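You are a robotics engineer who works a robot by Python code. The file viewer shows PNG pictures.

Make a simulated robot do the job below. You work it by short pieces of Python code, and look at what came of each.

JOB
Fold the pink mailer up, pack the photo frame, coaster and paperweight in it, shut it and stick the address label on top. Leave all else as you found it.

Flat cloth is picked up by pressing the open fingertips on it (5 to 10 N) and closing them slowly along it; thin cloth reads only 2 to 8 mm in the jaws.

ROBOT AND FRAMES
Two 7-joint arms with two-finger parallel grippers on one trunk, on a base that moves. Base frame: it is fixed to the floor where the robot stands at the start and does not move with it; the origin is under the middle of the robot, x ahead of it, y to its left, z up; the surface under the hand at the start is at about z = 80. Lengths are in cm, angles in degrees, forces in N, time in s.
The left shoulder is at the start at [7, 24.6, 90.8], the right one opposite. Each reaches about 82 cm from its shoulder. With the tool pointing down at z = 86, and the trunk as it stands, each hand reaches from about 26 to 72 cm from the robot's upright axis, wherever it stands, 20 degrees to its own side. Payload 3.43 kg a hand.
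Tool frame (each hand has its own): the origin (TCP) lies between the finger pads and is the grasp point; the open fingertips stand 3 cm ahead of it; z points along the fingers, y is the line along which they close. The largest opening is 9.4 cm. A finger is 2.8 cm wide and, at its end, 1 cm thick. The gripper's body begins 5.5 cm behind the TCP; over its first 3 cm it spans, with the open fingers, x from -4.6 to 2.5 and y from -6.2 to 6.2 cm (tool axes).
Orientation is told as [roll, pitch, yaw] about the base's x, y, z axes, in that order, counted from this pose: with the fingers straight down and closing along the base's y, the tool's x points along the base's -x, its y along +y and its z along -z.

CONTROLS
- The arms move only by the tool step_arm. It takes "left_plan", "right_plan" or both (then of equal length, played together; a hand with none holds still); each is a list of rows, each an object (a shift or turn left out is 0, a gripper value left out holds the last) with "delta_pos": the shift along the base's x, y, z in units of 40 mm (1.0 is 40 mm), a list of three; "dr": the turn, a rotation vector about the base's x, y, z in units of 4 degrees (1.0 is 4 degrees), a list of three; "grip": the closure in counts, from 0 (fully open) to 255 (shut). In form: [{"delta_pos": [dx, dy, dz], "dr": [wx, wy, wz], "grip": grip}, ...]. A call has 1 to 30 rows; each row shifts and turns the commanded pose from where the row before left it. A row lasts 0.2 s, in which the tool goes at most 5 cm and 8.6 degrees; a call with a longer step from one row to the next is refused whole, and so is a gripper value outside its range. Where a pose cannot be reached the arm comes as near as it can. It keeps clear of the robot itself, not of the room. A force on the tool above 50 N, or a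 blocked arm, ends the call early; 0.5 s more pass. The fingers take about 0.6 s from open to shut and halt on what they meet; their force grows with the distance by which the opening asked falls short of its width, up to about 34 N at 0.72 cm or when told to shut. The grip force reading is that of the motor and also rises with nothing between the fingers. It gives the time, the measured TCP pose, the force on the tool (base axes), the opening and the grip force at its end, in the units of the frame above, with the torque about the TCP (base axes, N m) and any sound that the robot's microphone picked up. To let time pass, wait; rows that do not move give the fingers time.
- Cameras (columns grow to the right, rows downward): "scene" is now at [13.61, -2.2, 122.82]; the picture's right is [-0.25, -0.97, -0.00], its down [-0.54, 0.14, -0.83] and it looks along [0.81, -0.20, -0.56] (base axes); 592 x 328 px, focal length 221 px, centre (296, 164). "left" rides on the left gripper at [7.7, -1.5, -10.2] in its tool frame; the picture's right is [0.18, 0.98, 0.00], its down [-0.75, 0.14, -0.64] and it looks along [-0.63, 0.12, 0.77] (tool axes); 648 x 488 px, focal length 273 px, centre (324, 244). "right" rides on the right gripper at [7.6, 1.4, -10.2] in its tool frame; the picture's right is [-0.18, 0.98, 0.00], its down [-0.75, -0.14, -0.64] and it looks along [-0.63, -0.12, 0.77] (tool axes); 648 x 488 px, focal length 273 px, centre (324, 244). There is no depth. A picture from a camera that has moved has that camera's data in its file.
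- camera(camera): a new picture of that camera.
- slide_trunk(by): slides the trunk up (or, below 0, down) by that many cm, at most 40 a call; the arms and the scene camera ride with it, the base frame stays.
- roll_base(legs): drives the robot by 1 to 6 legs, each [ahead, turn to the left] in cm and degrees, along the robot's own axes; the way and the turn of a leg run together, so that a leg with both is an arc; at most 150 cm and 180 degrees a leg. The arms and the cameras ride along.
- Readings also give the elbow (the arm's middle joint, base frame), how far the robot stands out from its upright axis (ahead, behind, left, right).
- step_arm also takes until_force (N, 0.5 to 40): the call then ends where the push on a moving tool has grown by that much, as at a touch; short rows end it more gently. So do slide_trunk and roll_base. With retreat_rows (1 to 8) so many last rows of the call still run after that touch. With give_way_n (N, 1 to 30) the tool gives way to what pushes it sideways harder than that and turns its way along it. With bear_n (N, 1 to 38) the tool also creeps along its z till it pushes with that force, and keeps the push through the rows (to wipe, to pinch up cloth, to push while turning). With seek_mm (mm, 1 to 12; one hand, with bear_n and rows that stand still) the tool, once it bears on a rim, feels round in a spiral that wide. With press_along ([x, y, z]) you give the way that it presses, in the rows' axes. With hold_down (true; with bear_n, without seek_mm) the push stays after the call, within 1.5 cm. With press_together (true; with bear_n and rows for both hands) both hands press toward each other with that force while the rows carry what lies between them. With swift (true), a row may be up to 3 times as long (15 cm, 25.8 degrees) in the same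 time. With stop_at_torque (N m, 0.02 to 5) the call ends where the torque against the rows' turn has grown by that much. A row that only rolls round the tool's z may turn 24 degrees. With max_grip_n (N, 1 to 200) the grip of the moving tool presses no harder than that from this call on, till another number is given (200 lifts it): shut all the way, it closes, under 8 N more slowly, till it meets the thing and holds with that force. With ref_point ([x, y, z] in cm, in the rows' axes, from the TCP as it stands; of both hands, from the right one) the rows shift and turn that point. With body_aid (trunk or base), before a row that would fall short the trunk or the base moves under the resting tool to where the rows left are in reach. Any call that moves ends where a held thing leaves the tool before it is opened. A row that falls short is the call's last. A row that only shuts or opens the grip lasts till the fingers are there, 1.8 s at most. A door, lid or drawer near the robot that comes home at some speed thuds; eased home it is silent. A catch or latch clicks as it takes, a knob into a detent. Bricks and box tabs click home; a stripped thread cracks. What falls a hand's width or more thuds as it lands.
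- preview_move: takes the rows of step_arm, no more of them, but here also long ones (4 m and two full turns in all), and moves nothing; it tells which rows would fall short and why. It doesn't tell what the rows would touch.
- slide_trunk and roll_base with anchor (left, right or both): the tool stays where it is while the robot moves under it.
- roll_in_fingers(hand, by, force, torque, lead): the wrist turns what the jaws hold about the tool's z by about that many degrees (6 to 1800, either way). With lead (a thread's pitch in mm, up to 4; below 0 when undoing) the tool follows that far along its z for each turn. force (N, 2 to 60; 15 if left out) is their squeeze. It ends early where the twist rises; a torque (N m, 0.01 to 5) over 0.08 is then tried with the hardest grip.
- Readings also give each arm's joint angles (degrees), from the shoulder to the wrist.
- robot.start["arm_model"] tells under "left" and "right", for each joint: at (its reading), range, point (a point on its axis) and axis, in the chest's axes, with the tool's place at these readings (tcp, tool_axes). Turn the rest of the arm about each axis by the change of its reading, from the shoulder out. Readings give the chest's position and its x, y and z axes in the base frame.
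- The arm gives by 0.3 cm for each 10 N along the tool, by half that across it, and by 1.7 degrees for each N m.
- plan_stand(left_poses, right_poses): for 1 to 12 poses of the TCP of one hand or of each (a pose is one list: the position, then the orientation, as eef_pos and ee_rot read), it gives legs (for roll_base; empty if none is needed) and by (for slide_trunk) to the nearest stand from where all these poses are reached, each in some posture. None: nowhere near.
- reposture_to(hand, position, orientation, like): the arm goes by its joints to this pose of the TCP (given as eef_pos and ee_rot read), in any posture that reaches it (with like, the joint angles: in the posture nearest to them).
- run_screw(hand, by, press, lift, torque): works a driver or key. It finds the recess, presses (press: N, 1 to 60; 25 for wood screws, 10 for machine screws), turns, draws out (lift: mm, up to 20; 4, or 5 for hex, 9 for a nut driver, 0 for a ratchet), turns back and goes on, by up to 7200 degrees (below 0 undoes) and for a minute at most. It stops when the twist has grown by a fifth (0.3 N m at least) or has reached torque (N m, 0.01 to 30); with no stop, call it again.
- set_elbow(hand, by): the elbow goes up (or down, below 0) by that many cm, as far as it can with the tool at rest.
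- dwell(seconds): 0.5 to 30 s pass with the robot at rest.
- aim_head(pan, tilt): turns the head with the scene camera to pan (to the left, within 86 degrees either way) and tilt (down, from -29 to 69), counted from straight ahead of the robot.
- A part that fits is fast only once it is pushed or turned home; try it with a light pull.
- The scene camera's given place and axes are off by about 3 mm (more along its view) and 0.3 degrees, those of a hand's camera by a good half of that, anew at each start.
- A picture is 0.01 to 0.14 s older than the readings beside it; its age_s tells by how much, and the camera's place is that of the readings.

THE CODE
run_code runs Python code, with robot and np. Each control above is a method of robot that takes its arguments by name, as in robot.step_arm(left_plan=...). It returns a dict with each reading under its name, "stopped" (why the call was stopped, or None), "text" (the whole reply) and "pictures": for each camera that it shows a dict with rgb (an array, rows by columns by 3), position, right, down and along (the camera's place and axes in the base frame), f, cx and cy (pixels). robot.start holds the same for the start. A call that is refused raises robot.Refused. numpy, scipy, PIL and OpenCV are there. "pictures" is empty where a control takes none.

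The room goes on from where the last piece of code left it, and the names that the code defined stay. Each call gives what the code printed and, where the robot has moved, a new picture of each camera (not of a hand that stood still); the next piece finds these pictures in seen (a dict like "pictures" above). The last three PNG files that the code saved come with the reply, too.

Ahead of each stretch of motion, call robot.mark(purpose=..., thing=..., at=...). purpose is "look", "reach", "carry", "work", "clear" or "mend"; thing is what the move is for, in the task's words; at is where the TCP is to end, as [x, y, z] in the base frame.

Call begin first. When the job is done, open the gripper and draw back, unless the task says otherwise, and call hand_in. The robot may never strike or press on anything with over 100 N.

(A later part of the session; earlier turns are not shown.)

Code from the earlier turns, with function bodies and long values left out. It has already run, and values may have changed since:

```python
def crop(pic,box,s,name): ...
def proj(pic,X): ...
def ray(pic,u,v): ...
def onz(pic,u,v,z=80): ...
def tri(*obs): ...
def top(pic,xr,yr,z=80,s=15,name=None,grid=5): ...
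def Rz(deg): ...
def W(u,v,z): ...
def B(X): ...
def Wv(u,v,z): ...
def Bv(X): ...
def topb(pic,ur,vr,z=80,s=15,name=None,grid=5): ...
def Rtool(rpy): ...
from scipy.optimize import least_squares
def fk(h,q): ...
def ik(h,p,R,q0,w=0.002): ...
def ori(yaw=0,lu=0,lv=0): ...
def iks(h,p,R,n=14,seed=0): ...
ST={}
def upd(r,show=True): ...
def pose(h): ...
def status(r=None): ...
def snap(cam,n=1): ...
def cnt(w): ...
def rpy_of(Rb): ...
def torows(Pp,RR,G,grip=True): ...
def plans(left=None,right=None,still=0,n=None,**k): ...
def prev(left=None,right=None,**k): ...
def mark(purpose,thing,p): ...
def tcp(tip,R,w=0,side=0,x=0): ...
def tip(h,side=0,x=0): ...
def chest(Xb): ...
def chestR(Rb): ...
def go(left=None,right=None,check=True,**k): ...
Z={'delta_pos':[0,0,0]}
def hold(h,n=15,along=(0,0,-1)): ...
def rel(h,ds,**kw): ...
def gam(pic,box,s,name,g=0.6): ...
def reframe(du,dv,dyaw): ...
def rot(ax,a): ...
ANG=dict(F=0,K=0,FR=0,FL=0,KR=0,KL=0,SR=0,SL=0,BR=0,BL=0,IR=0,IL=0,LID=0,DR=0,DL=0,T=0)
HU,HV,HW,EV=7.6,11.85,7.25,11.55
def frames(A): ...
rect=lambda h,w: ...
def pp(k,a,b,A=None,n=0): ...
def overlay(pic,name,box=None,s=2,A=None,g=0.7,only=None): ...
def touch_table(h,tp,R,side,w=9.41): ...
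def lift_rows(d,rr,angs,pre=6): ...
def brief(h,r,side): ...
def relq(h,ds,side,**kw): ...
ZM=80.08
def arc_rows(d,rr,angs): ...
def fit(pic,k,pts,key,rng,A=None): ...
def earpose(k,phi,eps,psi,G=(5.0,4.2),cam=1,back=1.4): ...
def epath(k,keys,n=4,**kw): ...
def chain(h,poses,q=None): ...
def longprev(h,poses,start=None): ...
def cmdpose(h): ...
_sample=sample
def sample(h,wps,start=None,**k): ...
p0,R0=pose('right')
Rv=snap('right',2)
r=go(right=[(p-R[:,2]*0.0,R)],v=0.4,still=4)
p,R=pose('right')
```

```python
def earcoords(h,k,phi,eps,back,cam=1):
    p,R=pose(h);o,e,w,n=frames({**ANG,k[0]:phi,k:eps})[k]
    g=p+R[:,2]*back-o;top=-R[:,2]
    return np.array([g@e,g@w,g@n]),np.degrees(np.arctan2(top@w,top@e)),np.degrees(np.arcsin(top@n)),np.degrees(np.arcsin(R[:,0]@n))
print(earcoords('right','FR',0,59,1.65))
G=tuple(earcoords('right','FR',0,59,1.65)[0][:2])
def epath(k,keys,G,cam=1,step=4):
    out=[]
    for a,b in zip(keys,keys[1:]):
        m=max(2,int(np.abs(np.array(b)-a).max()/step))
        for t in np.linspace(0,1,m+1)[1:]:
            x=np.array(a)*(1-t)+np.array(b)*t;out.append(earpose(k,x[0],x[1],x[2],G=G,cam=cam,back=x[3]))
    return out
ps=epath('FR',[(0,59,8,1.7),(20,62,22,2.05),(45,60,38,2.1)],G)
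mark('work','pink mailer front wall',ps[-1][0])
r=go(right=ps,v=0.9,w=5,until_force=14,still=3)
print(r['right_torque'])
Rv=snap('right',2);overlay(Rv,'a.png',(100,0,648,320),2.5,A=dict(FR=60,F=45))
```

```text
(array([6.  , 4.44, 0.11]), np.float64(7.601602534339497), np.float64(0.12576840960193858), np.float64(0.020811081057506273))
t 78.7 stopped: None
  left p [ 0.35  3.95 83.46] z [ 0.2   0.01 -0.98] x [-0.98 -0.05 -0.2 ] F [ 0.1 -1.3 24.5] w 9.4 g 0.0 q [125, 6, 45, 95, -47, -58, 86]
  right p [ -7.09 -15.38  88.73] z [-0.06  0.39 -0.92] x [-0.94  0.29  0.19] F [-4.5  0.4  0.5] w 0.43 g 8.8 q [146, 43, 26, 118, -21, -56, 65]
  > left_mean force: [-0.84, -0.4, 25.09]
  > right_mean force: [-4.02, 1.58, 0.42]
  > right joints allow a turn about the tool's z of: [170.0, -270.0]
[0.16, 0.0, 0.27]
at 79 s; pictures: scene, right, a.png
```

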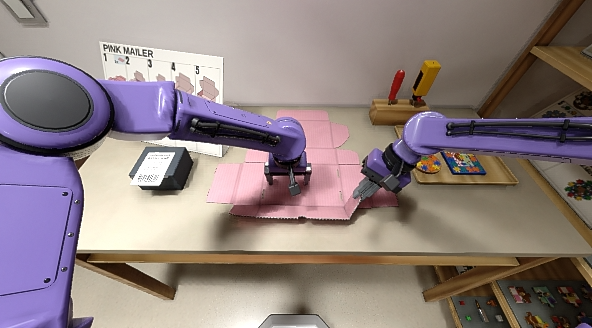

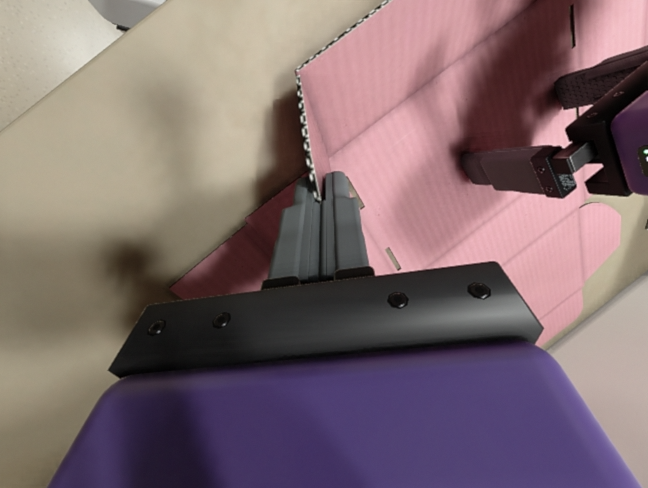

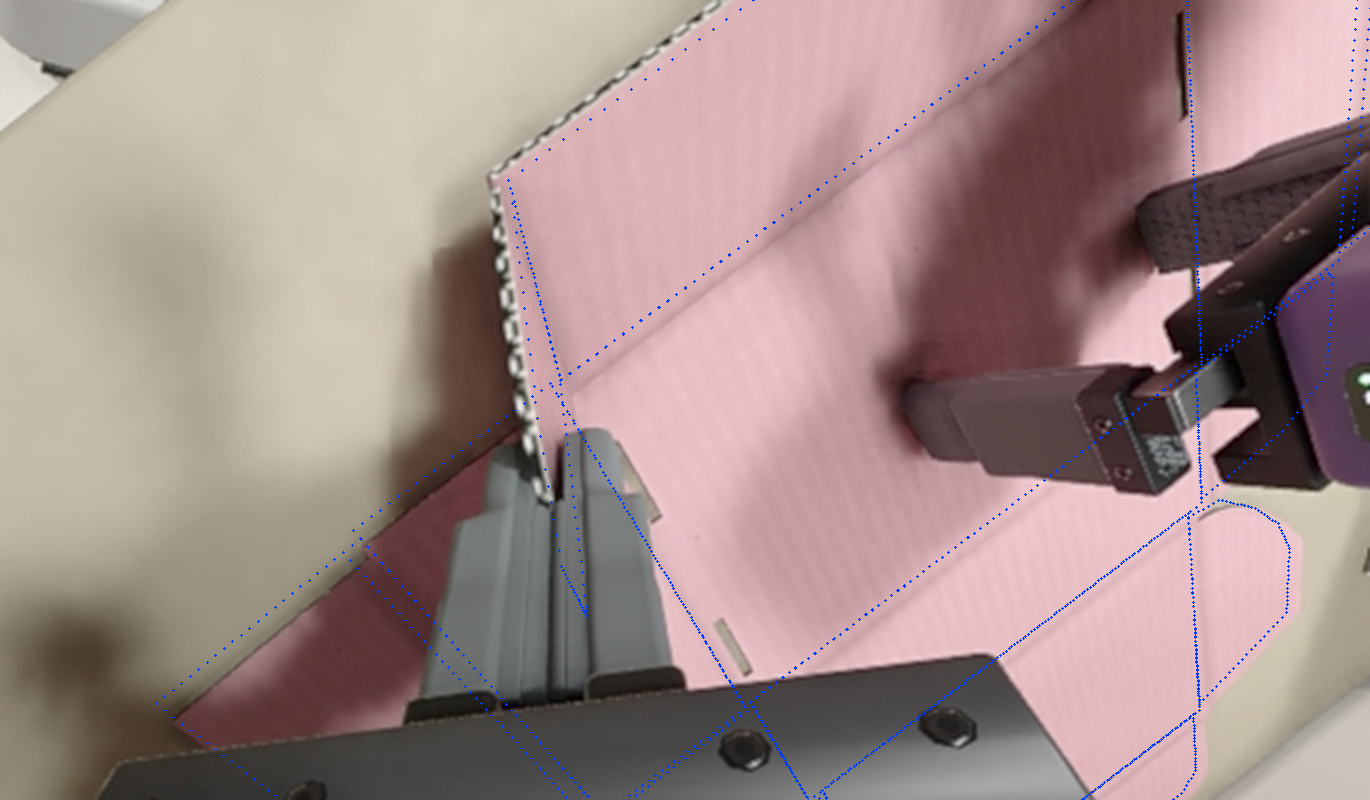

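```python
def fitall(obs,keys=(),A=None,frame=True,apply=False):
    """obs: (pic,panel,a,b,col,row)"""
    A={**ANG,**(A or {})}
    def f(x):
        AA={**A,**dict(zip(keys,x[3:]))};Fr=frames(AA);out=[]
        for pic,k,a,b,u,v in obs:
            o,e1,e2,n=Fr[k];X=o+a*e1+b*e2
            if frame: X=Rz(x[2])@X+[x[0],x[1],0]
            out+=list(proj(pic,W(*X))-[u,v])
        return np.r_[out,0.01*x[:3]]
    r=least_squares(f,np.r_[0,0,0,[A[k] for k in keys]].astype(float))
    print('du,dv,dyaw',r.x[:3],dict(zip(keys,r.x[3:].round(1))),'res',f(r.x)[:-3].round(1))
    if apply: reframe(*r.x[:3])
    return r.x
def px(u,v,box=(100,0),s=2.5): return (box[0]+u/s,box[1]+v/s)
obs=[(Rv,'IR',7.15,-7.05,*px(175,718)),(Rv,'base',5.55,-11.25,*px(748,675)),(Rv,'base',2.45,-11.25,*px(720,620)),(Rv,'base',-7.6,-11.55,*px(575,397)),(Rv,'base',-2.45,11.25,*px(1185,117)),(Rv,'base',-5.55,11.25,*px(1181,12)),(Rv,'F',7.25,-11.55,*px(491,177))]
x=fitall(obs,['F'],dict(F=42))
```

```text
du,dv,dyaw [0.43 0.2  0.8 ] {'F': np.float64(35.1)} res [ 2.3  0.1  0.2 -1.9 -1.2 -1.1 -0.6 -0.6 -1.4  0.2 -2.2  1.1  0.4 -0.5]
at 79 s; pictures: none, as the robot has not moved
```

```python
reframe(0.35,0.15,0.8)
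best=min([(abs(c[0][2])*8+abs(c[2])+abs(c[3]),ph,ep,c) for ph in range(30,48) for ep in range(45,70) for c in [earcoords('right','FR',ph,ep,2.1)]],key=lambda a:a[0]);print(best)
G=(6.05,4.3)
ps=epath('FR',[(45,58,40,2.05),(60,50,48,2.05),(74,33,55,2.05),(84,10,60,2.05),(92,-6,62,2.05)],G)
mark('work','pink mailer front wall',ps[-1][0])
r=go(right=ps,v=0.9,w=5,until_force=14,still=3)
print(r['right_torque'])
Rv=snap('right',2);overlay(Rv,'a.png',(100,0,648,320),2.5,A=dict(FR=-6,F=92))
```

```text
(np.float64(2.7039307693983994), 45, 60, (array([ 5.53,  4.88, -0.32]), np.float64(37.57810017376517), np.float64(0.08140819281912964), np.float64(0.07056325423042117)))
t 83.0 stopped: None
  left p [-0.18  4.02 83.38] z [ 0.2   0.   -0.98] x [-0.98 -0.02 -0.2 ] F [-4.4  5.  26.1] w 9.4 g 0.0 q [125, 6, 45, 95, -47, -58, 84]
  right p [ -7.94 -18.68  86.31] z [ 0.02  0.46 -0.89] x [0.11 0.88 0.46] F [-1.5 -6.7 -1.2] w 0.87 g 5.8 q [154, 34, 7, 121, 0, -41, 109]
  > left_mean force: [-2.68, 6.38, 25.95]
  > right_mean force: [-2.2, -5.95, -0.9]
  > right joints allow a turn about the tool's z of: [100.0, -330.0]
[-0.09, -0.15, 0.15]
at 83 s; pictures: scene, right, a.png
```

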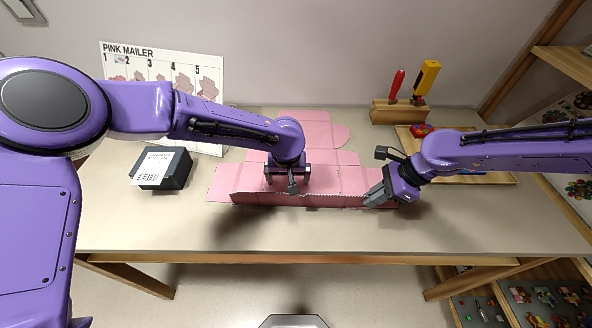

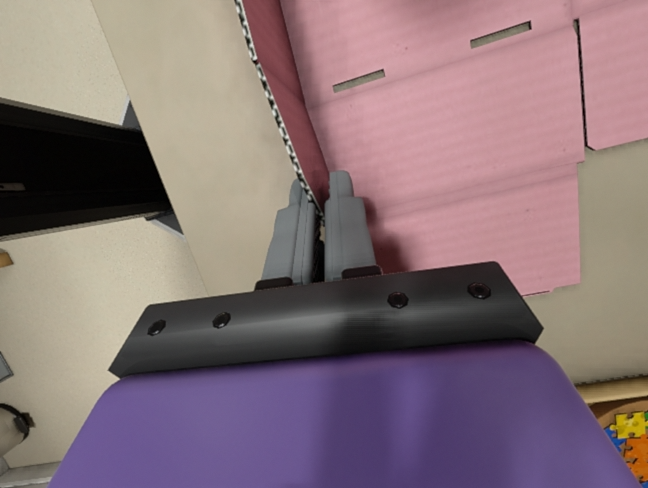

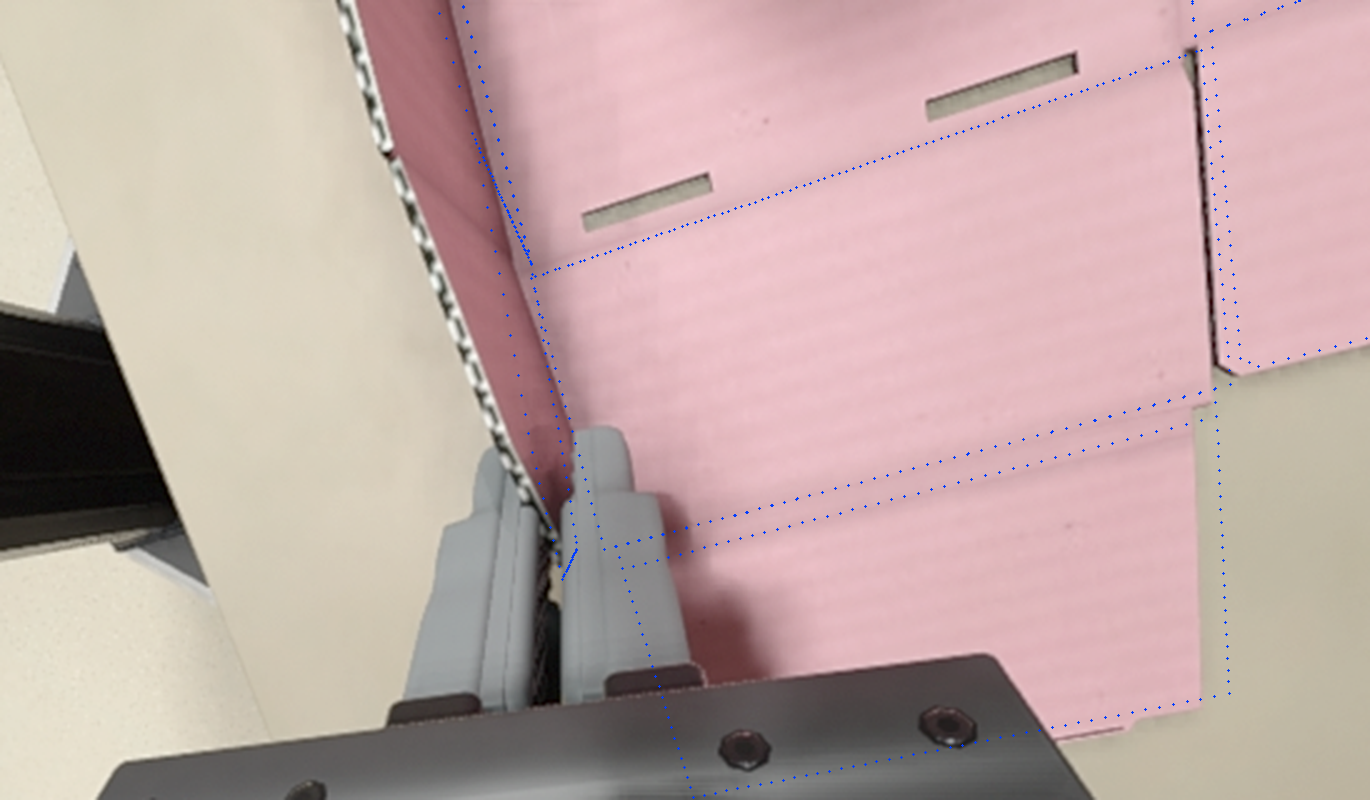

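```python
obs=[(Rv,'IR',7.15,7.05,*px(1201,700)),(Rv,'base',5.55,-11.25,*px(1077,63)),(Rv,'base',2.45,-11.25,*px(927,110)),(Rv,'base',-2.45,-11.25,*px(710,182)),(Rv,'base',-5.55,-11.25,*px(583,223)),(Rv,'SR',7.25,7.7,*px(1211,403)),(Rv,'F',7.25,-11.55,*px(389,153)),(Rv,'FR',4.8,6.7,*px(503,450))]
x=fitall(obs,['F','FR'],dict(F=82,FR=0),apply=True)
print(earcoords('right','FR',92,-6,2.05),earcoords('right','FR',x[3],x[4],2.05))
p,R=pose('right')
r=go(right=[(p+[0,-0.05,0],R,0)],n=1,max_grip_n=22,still=5)
print(r['right_torque'])
Rv=snap('right',2);overlay(Rv,'a.png',(100,0,648,320),2.5,A=dict(FR=-6,F=92))
```

```text
du,dv,dyaw [-0.17  0.06 -1.03] {'F': np.float64(84.3), 'FR': np.float64(4.4)} res [ 0.1  0.6 -1.7  1.1 -0.2  1.5  1.7  0.6  3.   0.4 -1.6 -3.4 -0.3 -0.8 -0.1 -0.2]
(array([6.33, 4.42, 0.7 ]), np.float64(62.29922725794574), np.float64(0.2895960285057818), np.float64(-0.6378618301633573)) (array([6.4 , 4.37, 0.13]), np.float64(62.12202789607204), np.float64(2.2575779828679106), np.float64(12.12447391746582))
t 84.3 stopped: None
  left p [-0.05  3.95 83.38] z [ 0.2   0.01 -0.98] x [-0.98 -0.04 -0.2 ] F [-1.9  3.3 24.6] w 9.4 g 0.1 q [125, 6, 45, 95, -47, -58, 85]
  right p [ -7.72 -18.78  86.27] z [-0.    0.46 -0.89] x [0.09 0.88 0.46] F [-4.6 -1.5 -0.6] w 0.25 g 17.3 q [154, 34, 7, 121, 0, -42, 109]
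  > left_mean force: [-1.54, 4.44, 25.08]
  > right_mean force: [-4.51, -0.99, -0.06]
  > right joints allow a turn about the tool's z of: [100.0, -330.0]
[0.0, 0.1, 0.37]
at 84 s; pictures: scene, right, a.png
```

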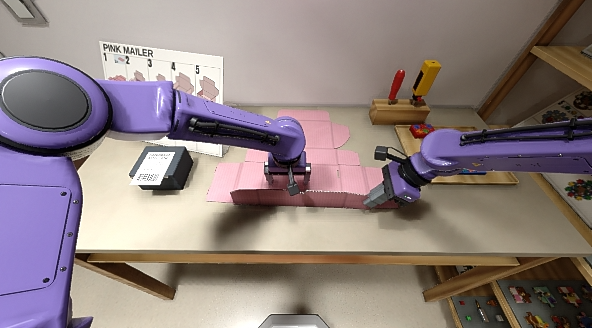

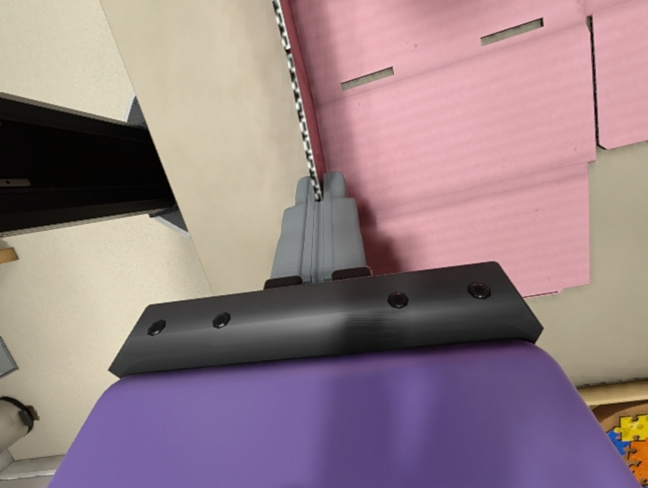

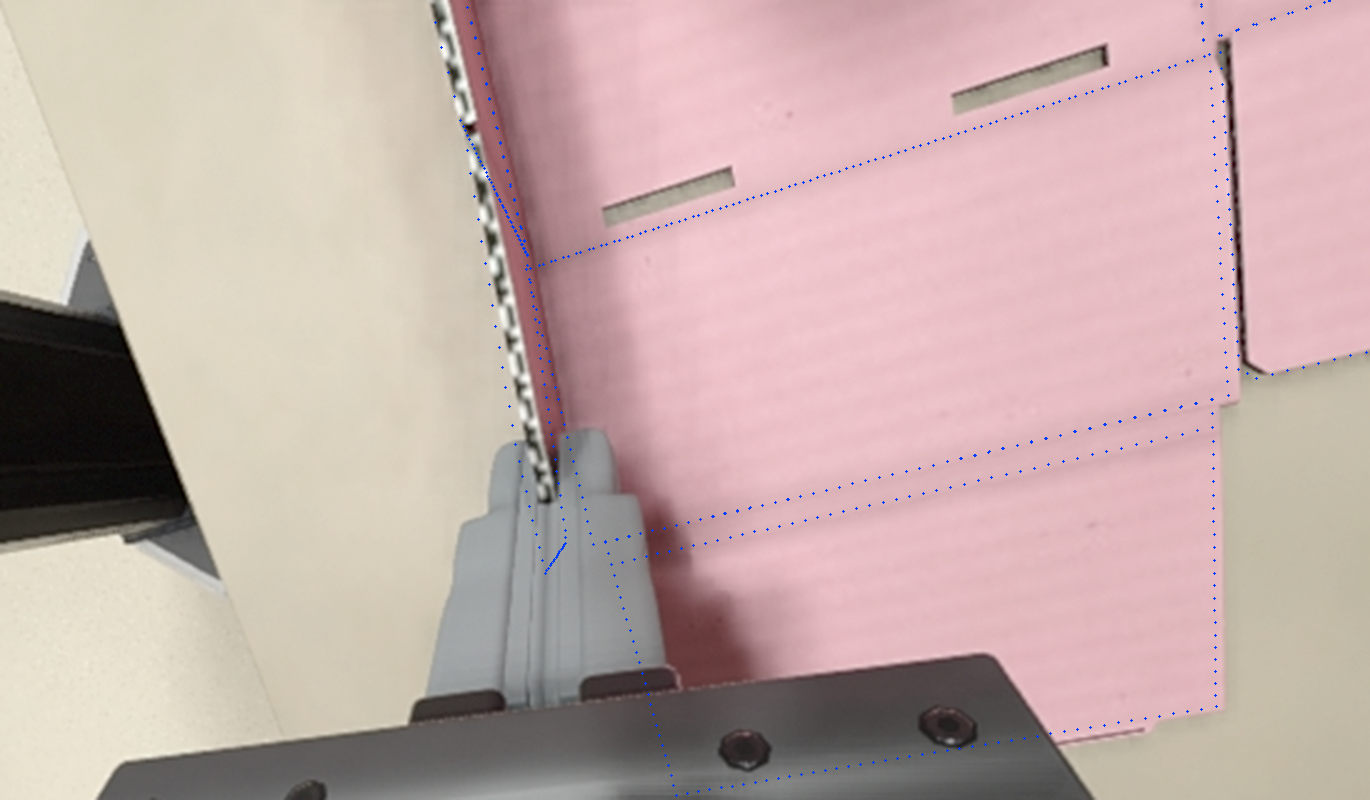

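```python
G=(6.35,4.4)
def offn(k,ps_keys,G,dn,cam=1,step=4):
    out=[]
    for p,R in epath(k,ps_keys,G,cam,step): out.append((p,R))
    return out
ps=[(p+[0.2,0,0],R) for p,R in epath('FR',[(92,-6,62,2.05),(115,-7,62,2.05),(140,-7,62,2.05)],G)]
mark('work','pink mailer front wall',ps[-1][0])
r=go(right=ps,v=1.0,w=5,until_force=14,still=4)
print(r['right_torque'])
Rv=snap('right',2);overlay(Rv,'a.png',(100,0,648,320),2.5,A=dict(FR=-7,F=140))
overlay(snap('scene',2),'b.png',(200,110,460,240),5,A=dict(FR=-7,F=140))
```

```text
t 87.3 stopped: None
  left p [ 0.16  3.88 83.44] z [ 0.2   0.01 -0.98] x [-0.98 -0.05 -0.2 ] F [-0.   3.1 24.8] w 9.4 g 0.0 q [125, 6, 45, 95, -47, -58, 85]
  right p [ -3.24 -18.91  84.7 ] z [-0.63  0.46 -0.62] x [0.43 0.88 0.22] F [-3.1 -4.   3.7] w 0.24 g 19.9 q [119, 22, 18, 75, 38, -108, 146]
  > left_mean force: [0.42, 2.53, 24.84]
  > right_mean force: [-4.21, -2.49, 4.28]
  > right joints allow a turn about the tool's z of: [30.0, -360.0]
[0.11, -0.17, 0.32]
at 87 s; pictures: scene, right, a.png, b.png
```

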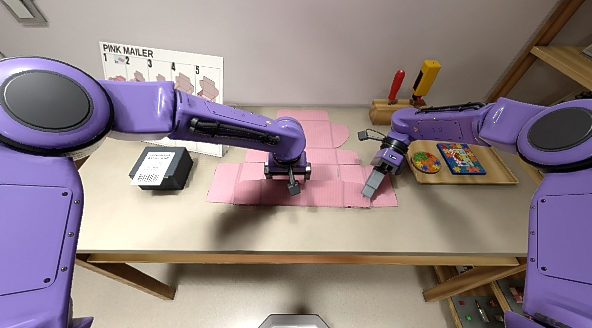

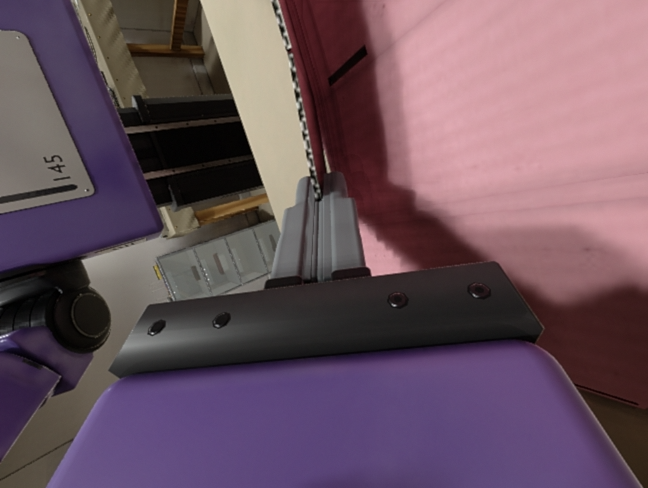

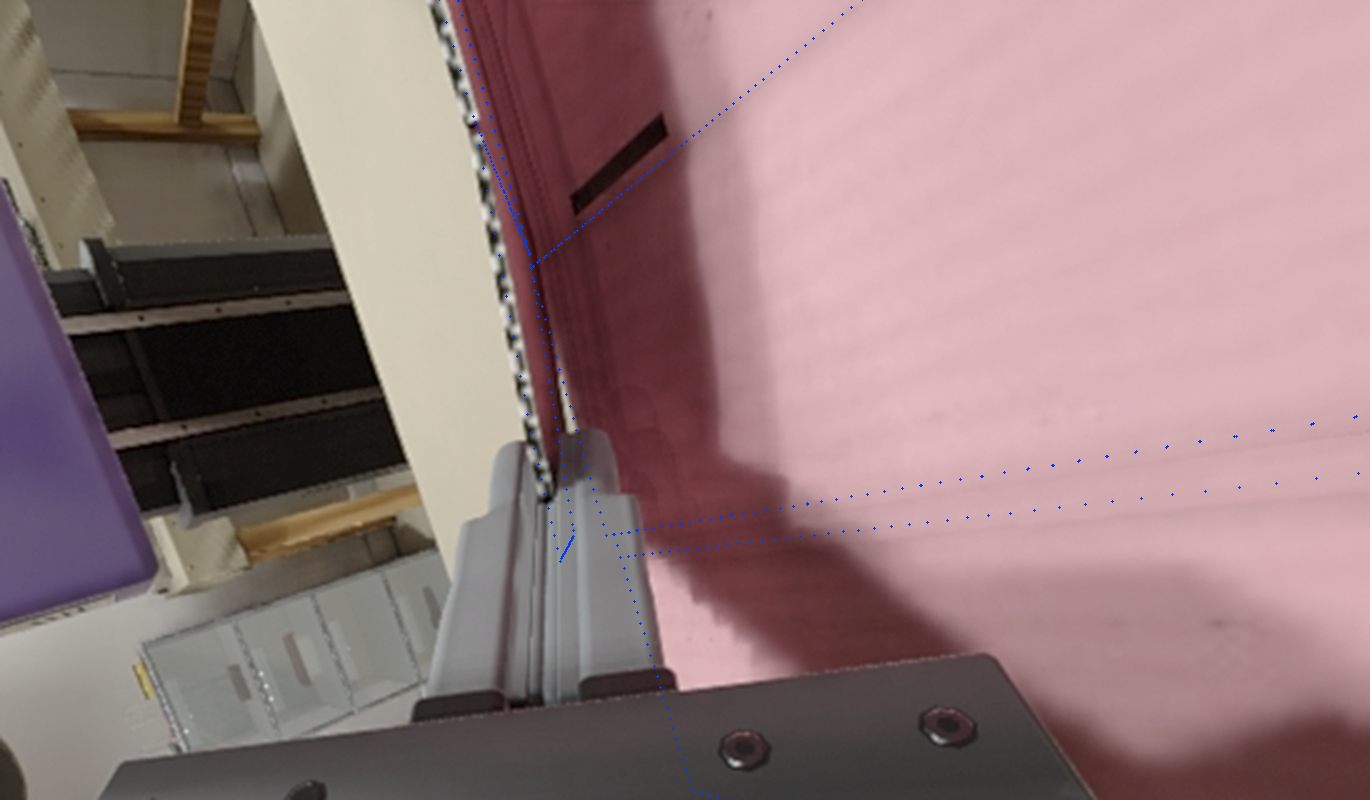

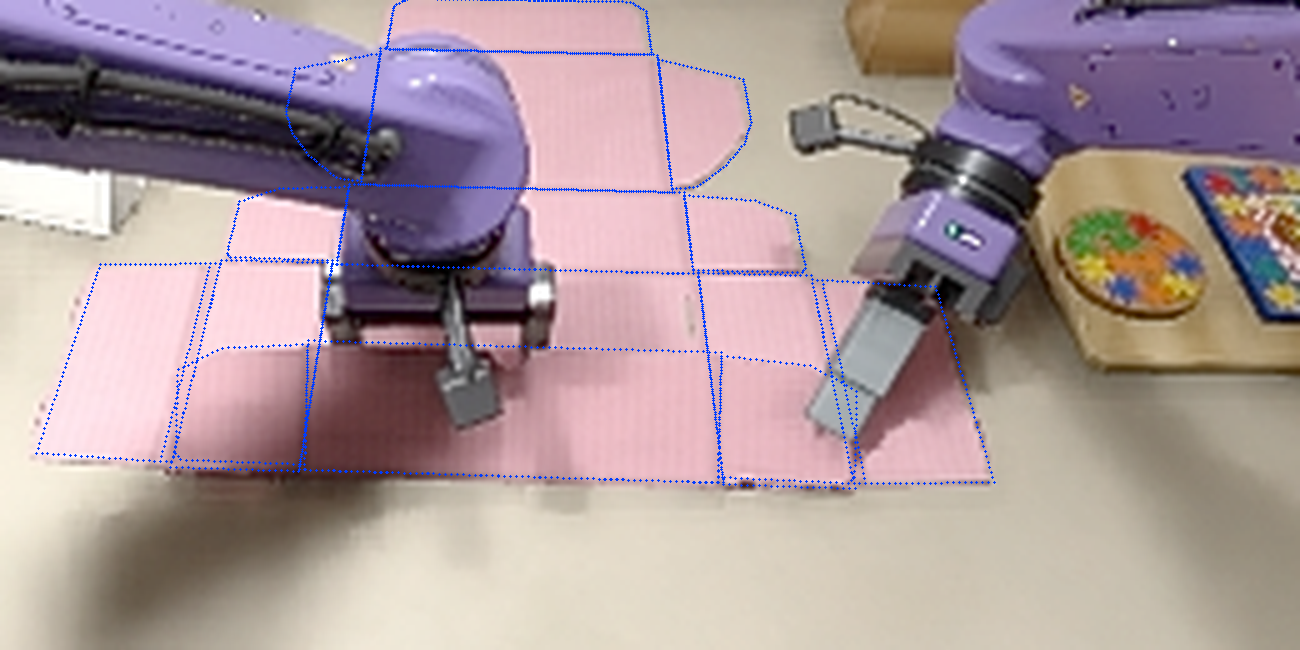

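```python
ps=[(p+[0.2,0,0],R) for p,R in epath('FR',[(140,-7,62,2.05),(104,-5,62,2.05)],G)]
p1,R1_=earpose('FR',88,0,75,G=(5.6,4.2),back=2.0)
ps=[(p,R,0) for p,R in ps]+[(ps[-1][0],ps[-1][1],1.2),(p1,R1_,6.0)]
mark('work','pink mailer front wall',p1)
r=go(right=ps,v=1.2,w=7,still=3)
Rv=snap('right',2);overlay(Rv,'a.png',(100,0,648,320),2.5,A=dict(FR=0,F=90))
overlay(snap('scene',2),'b.png',(200,110,460,240),5,A=dict(FR=0,F=90))
```

```text
t 89.8 stopped: None
  left p [ 0.16  3.87 83.44] z [ 0.2   0.01 -0.98] x [-0.98 -0.05 -0.2 ] F [-2.   2.2 25.2] w 9.4 g 0.0 q [125, 6, 45, 95, -47, -58, 85]
  right p [ -7.72 -17.69  86.23] z [ 0.03  0.26 -0.96] x [-0.    0.96  0.26] F [ 0.3 -0.7 -0.6] w 6.01 g 0.0 q [155, 21, 10, 123, -6, -38, 114]
  > left_mean force: [-0.88, 2.1, 25.14]
  > right_mean force: [0.15, 0.3, -0.29]
  > right joints allow a turn about the tool's z of: [100.0, -340.0]
at 90 s; pictures: scene, right, a.png, b.png
```

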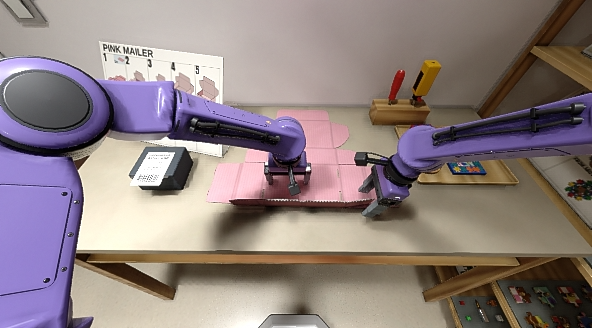

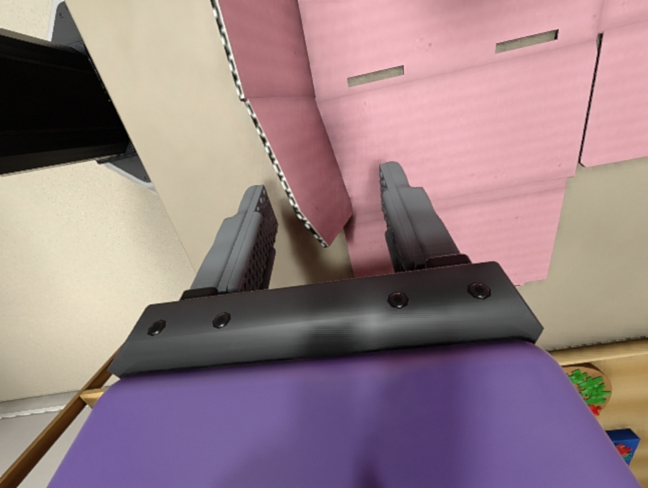

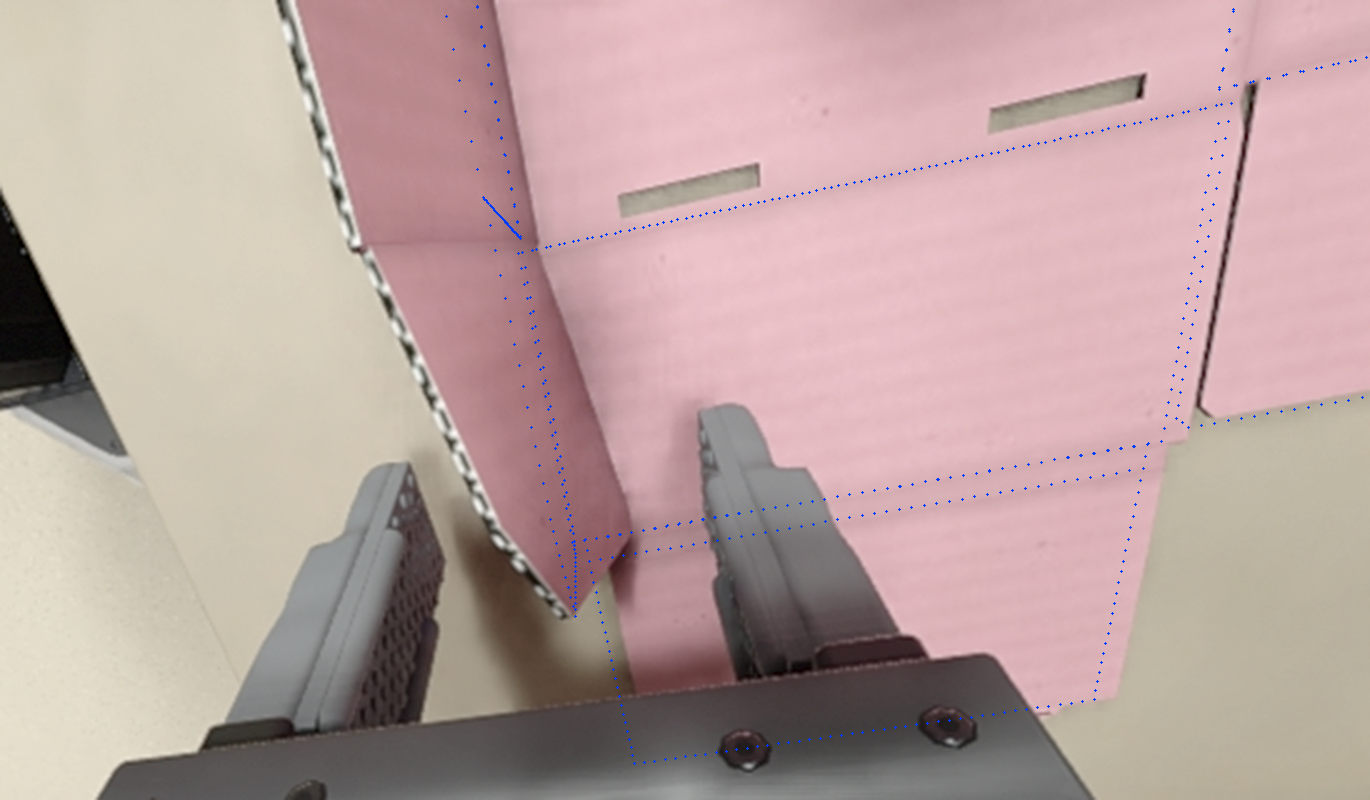

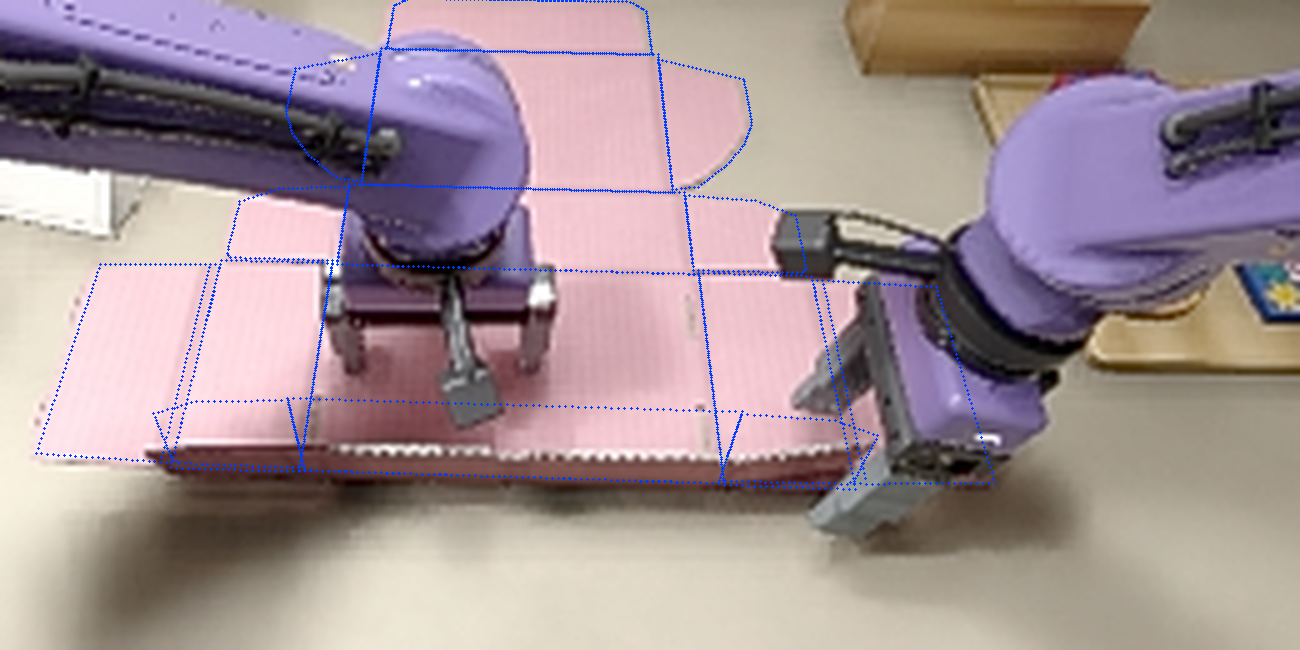

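```python
obs=[(Rv,'IR',7.15,7.05,*px(1117,697)),(Rv,'base',5.55,-11.25,*px(1144,86)),(Rv,'base',2.45,-11.25,*px(989,121)),(Rv,'base',-2.45,-11.25,*px(759,175)),(Rv,'base',-5.55,-11.25,*px(620,206)),(Rv,'SR',7.25,7.7,*px(1186,437)),(Rv,'F',7.25,-11.55,*px(354,247)),(Rv,'FR',4.8,6.7,*px(497,535)),(Rv,'FR',7.3,5.4,*px(570,614))]
x=fitall(obs,['F','FR'],dict(F=72,FR=15),apply=True)
ANG.update(F=x[3],FR=x[4])
```

```text
du,dv,dyaw [ 0.25 -0.03  0.84] {'F': np.float64(70.1), 'FR': np.float64(10.2)} res [-0.1 -0.9 -1.4  0.3 -0.1  0.4  0.8 -0.1  1.6  0.2 -0.7 -1.  -0.2 -0.7 -0.2 -1.3  0.4  2.8]
at 90 s; pictures: none, as the robot has not moved
```

```python
RL=ori(0,lu=-12)
pl=pose('left')[0];print(pl)
tgt=np.array([pl[0]+1.8,4.6,pl[2]+0.15])
mark('work','pink mailer',tgt)
r=go(left=[(pl+[0,0,0.8],pose('left')[1]),(tgt+[0,0,0.65],RL),(tgt,RL)],v=1.3,show=False)
print(pose('left')[0],ST['left_contact_force'])
r=upd(robot.step_arm(left_plan=[Z]*7,bear_n=25,hold_down=True,press_along=[0,0,-1]),False)
print(pose('left')[0],ST['left_contact_force'])
p,R=pose('right')
RP=ori(0,lv=-9)
pP=tcp((-11.3,-9.4,85.3),RP,x=-1.4)
mark('reach','pink mailer front wall',pP)
r=go(right=[(p+[-4.5,0,0.6],R),(p+[-7.6,0,2.2],R),(p+[-8,0.8,4.8],ori(-78,lv=-13),6.0),(pP+[-0.8,-2,3],ori(-25,lv=-10),0),(pP,RP,0)],v=2.5,w=8.3,still=2,max_grip_n=200)
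Rv=snap('right',2);overlay(Rv,'a.png',(100,0,648,320),2.5,A=dict(FR=-10))
```

```text
[-0.03  3.9  83.44]
[ 1.65  4.63 83.61] [-0.9, -0.3, 6.1]
[ 1.64  4.64 83.59] [-2.5, 1.5, 24.7]
t 96.4 stopped: None
  left p [ 1.61  4.64 83.59] z [ 0.21  0.   -0.98] x [-0.98  0.   -0.21] F [-0.5  2.7 25.4] w 9.38 g 0.0 q [124, 6, 44, 92, -47, -58, 80]
  right p [-13.03  -9.94  88.6 ] z [ 0.    0.15 -0.99] x [-1.  0. -0.] F [-5.5 -4.1  7.3] w 0.0 g 23.4 q [142, 37, 42, 128, -41, -61, 81]
  > left_mean force: [1.21, 1.88, 23.92]
  > right_mean force: [-8.36, -4.18, 9.78]
  > right joints allow a turn about the tool's z of: [170.0, -280.0]
at 96 s; pictures: scene, right, left, a.png
```

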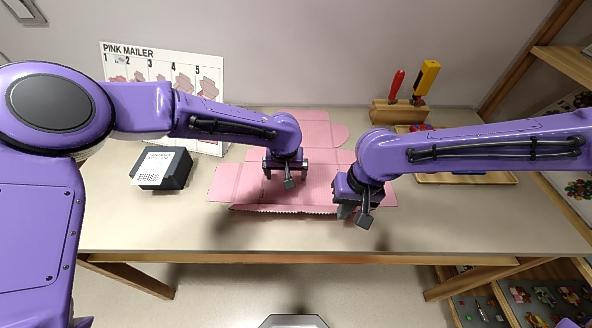

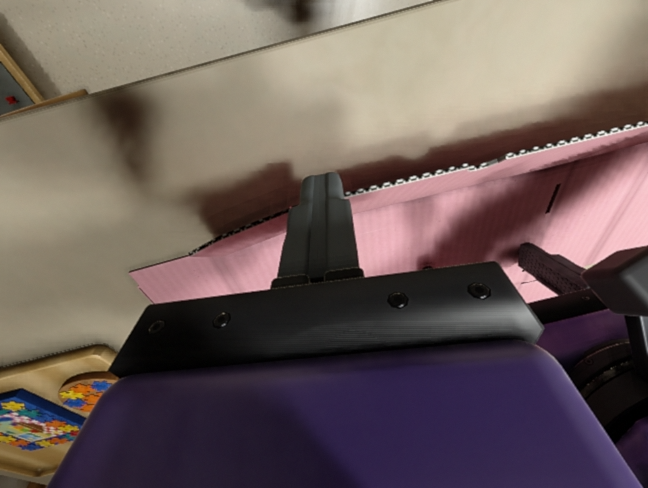

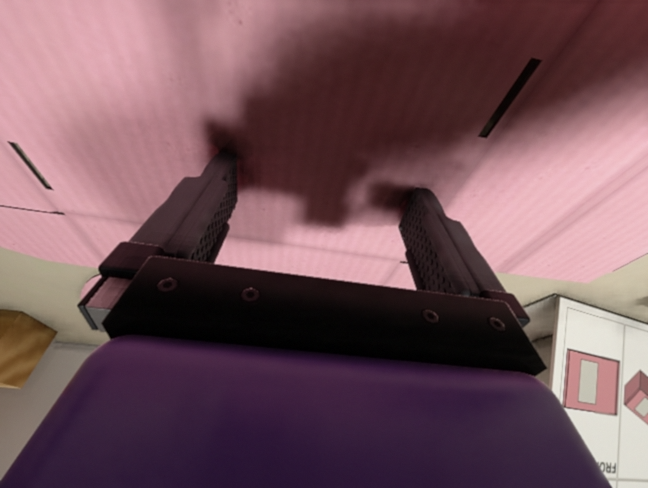

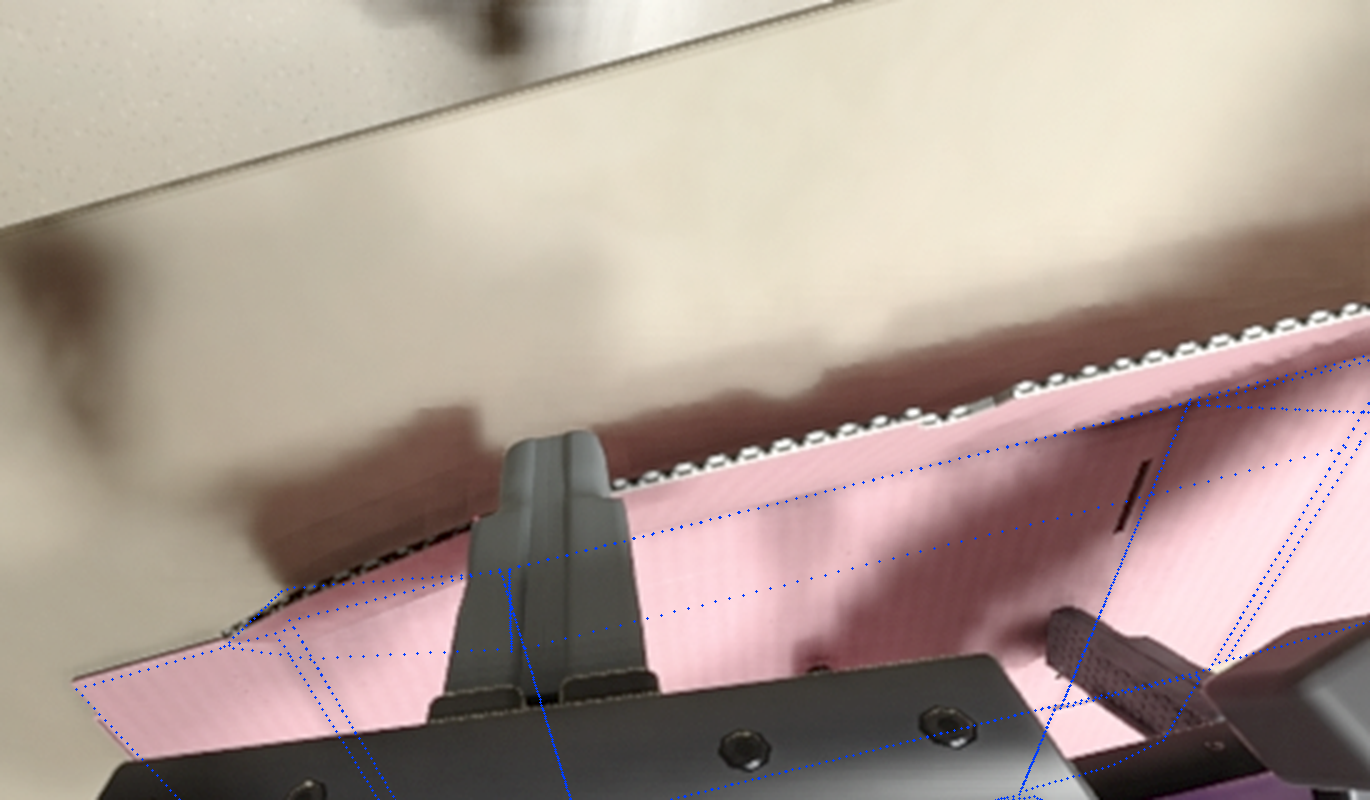

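```python
p,R=pose('right')
mark('mend','pink mailer front wall',p+[-2.5,0,1.5])
r=go(right=[(p+[-0.3,0,1.2],RP),(p+[-2.6,0,1.6],RP)],v=1.3,still=2)
Rv=snap('right',2);overlay(Rv,'a.png',(100,0,648,320),2.5,A=dict(FR=10,F=58))
```

```text
t 97.5 stopped: None
  left p [ 1.62  4.65 83.59] z [ 0.21  0.   -0.98] x [-0.98  0.   -0.21] F [-2.1  1.3 25. ] w 9.38 g 0.0 q [124, 6, 44, 92, -47, -58, 80]
  right p [-15.43  -9.91  90.12] z [-0.    0.16 -0.99] x [-1.  0.  0.] F [ 1.   0.3 -0.4] w 0.0 g 23.7 q [146, 40, 43, 133, -39, -63, 83]
  > left_mean force: [-1.54, 0.83, 24.26]
  > right_mean force: [-0.27, -0.18, 0.1]
  > right joints allow a turn about the tool's z of: [140.0, -320.0]
at 98 s; pictures: scene, right, a.png
```

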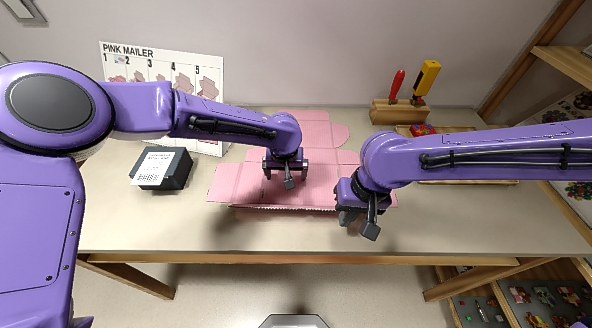

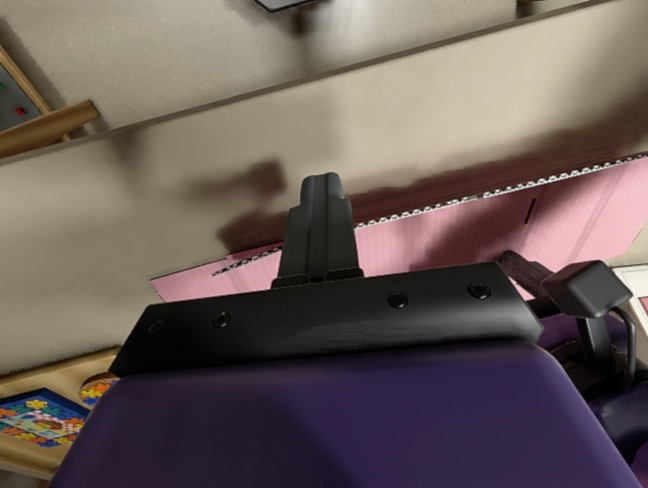

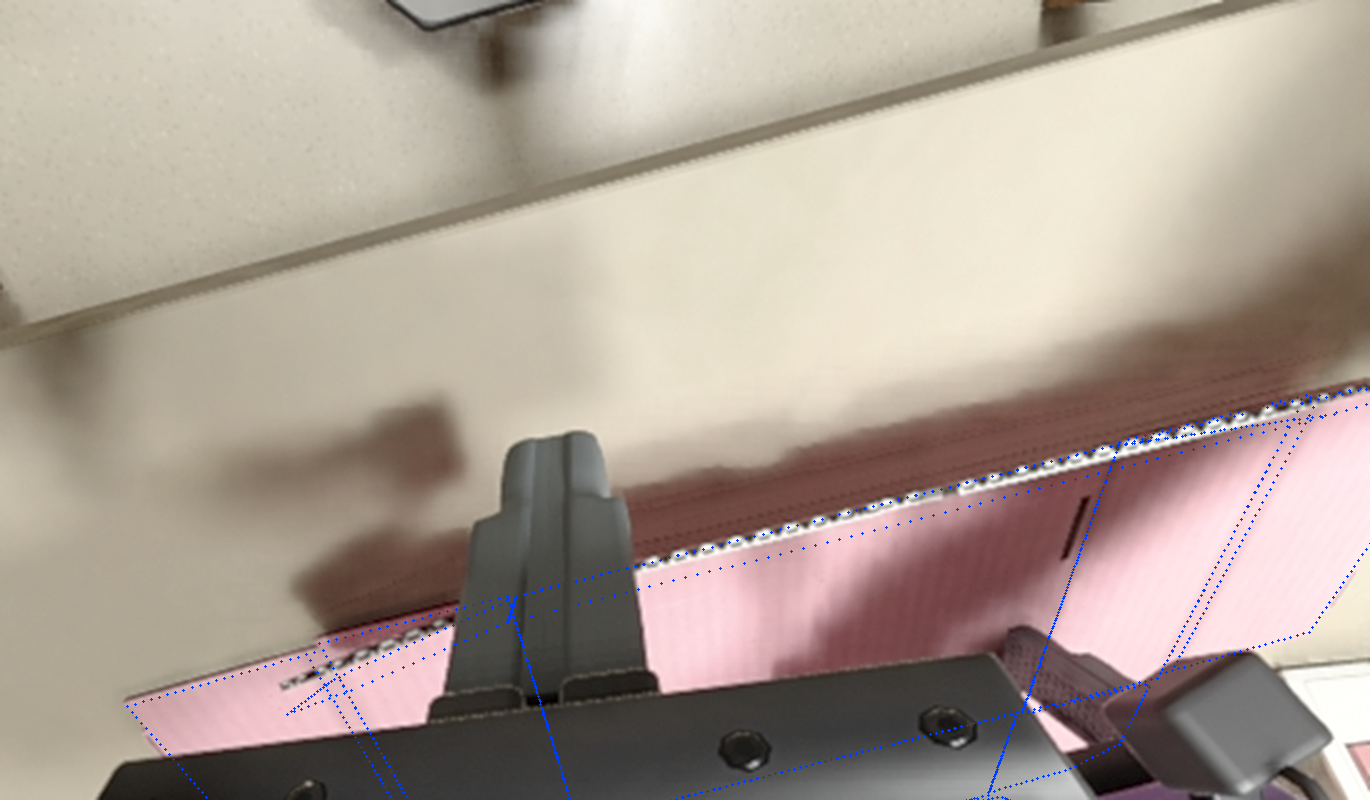

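```python
def fw(phi,r,off=0.12):
    a=np.radians(phi);return np.array([-HU-r*np.cos(a)-off*np.sin(a),0,ZM+r*np.sin(a)-off*np.cos(a)])
V0=np.array([0,-9.4,0])
tips=[np.array([-12.9,-9.4,85.6]),np.array([-12.3,-9.4,84.3])]
tips+=[fw(a,7.25)+V0+[0,0,-1.85] for a in (57,65,73,81,90)]
tips+=[fw(a,5.4)+V0 for a in range(98,161,6)]
ps=[(tcp(t,RP,x=-1.4),RP) for t in tips]
mark('work','pink mailer front wall',ps[-1][0])
r=go(right=ps,v=1.0,still=3,until_force=16)
print(tip('right',x=-1.4))
Rv=snap('right',2);overlay(Rv,'a.png',(100,0,648,320),2.5,A=dict(FR=0,F=158))
overlay(snap('scene',2),'b.png',(200,110,460,240),5,A=dict(FR=0,F=158))
```

```text
t 103.8 stopped: stopped in row 15 (right hand): the force on the tool changed by as much as was asked; the commanded pose now lies on the row's line, as far along as the tool got
  left p [ 1.62  4.66 83.59] z [ 0.21  0.   -0.98] x [-0.98  0.   -0.21] F [-0.3  1.4 25.1] w 9.35 g 0.1 q [124, 6, 44, 92, -47, -58, 80]
  right p [-4.9  -9.91 86.75] z [-0.01  0.16 -0.99] x [-1.    0.    0.01] F [-4.1 -0.2  2.9] w 0.0 g 23.7 q [131, 32, 44, 110, -38, -64, 71]
  > right joints allow a turn about the tool's z of: [160.0, -270.0]
  > stopped in row 15 (right hand): the force on the tool changed by as much as was asked; the commanded pose now lies on the row's line, as far along as the tool got
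[-3.52 -9.43 83.78]
at 104 s; pictures: scene, right, a.png, b.png
```

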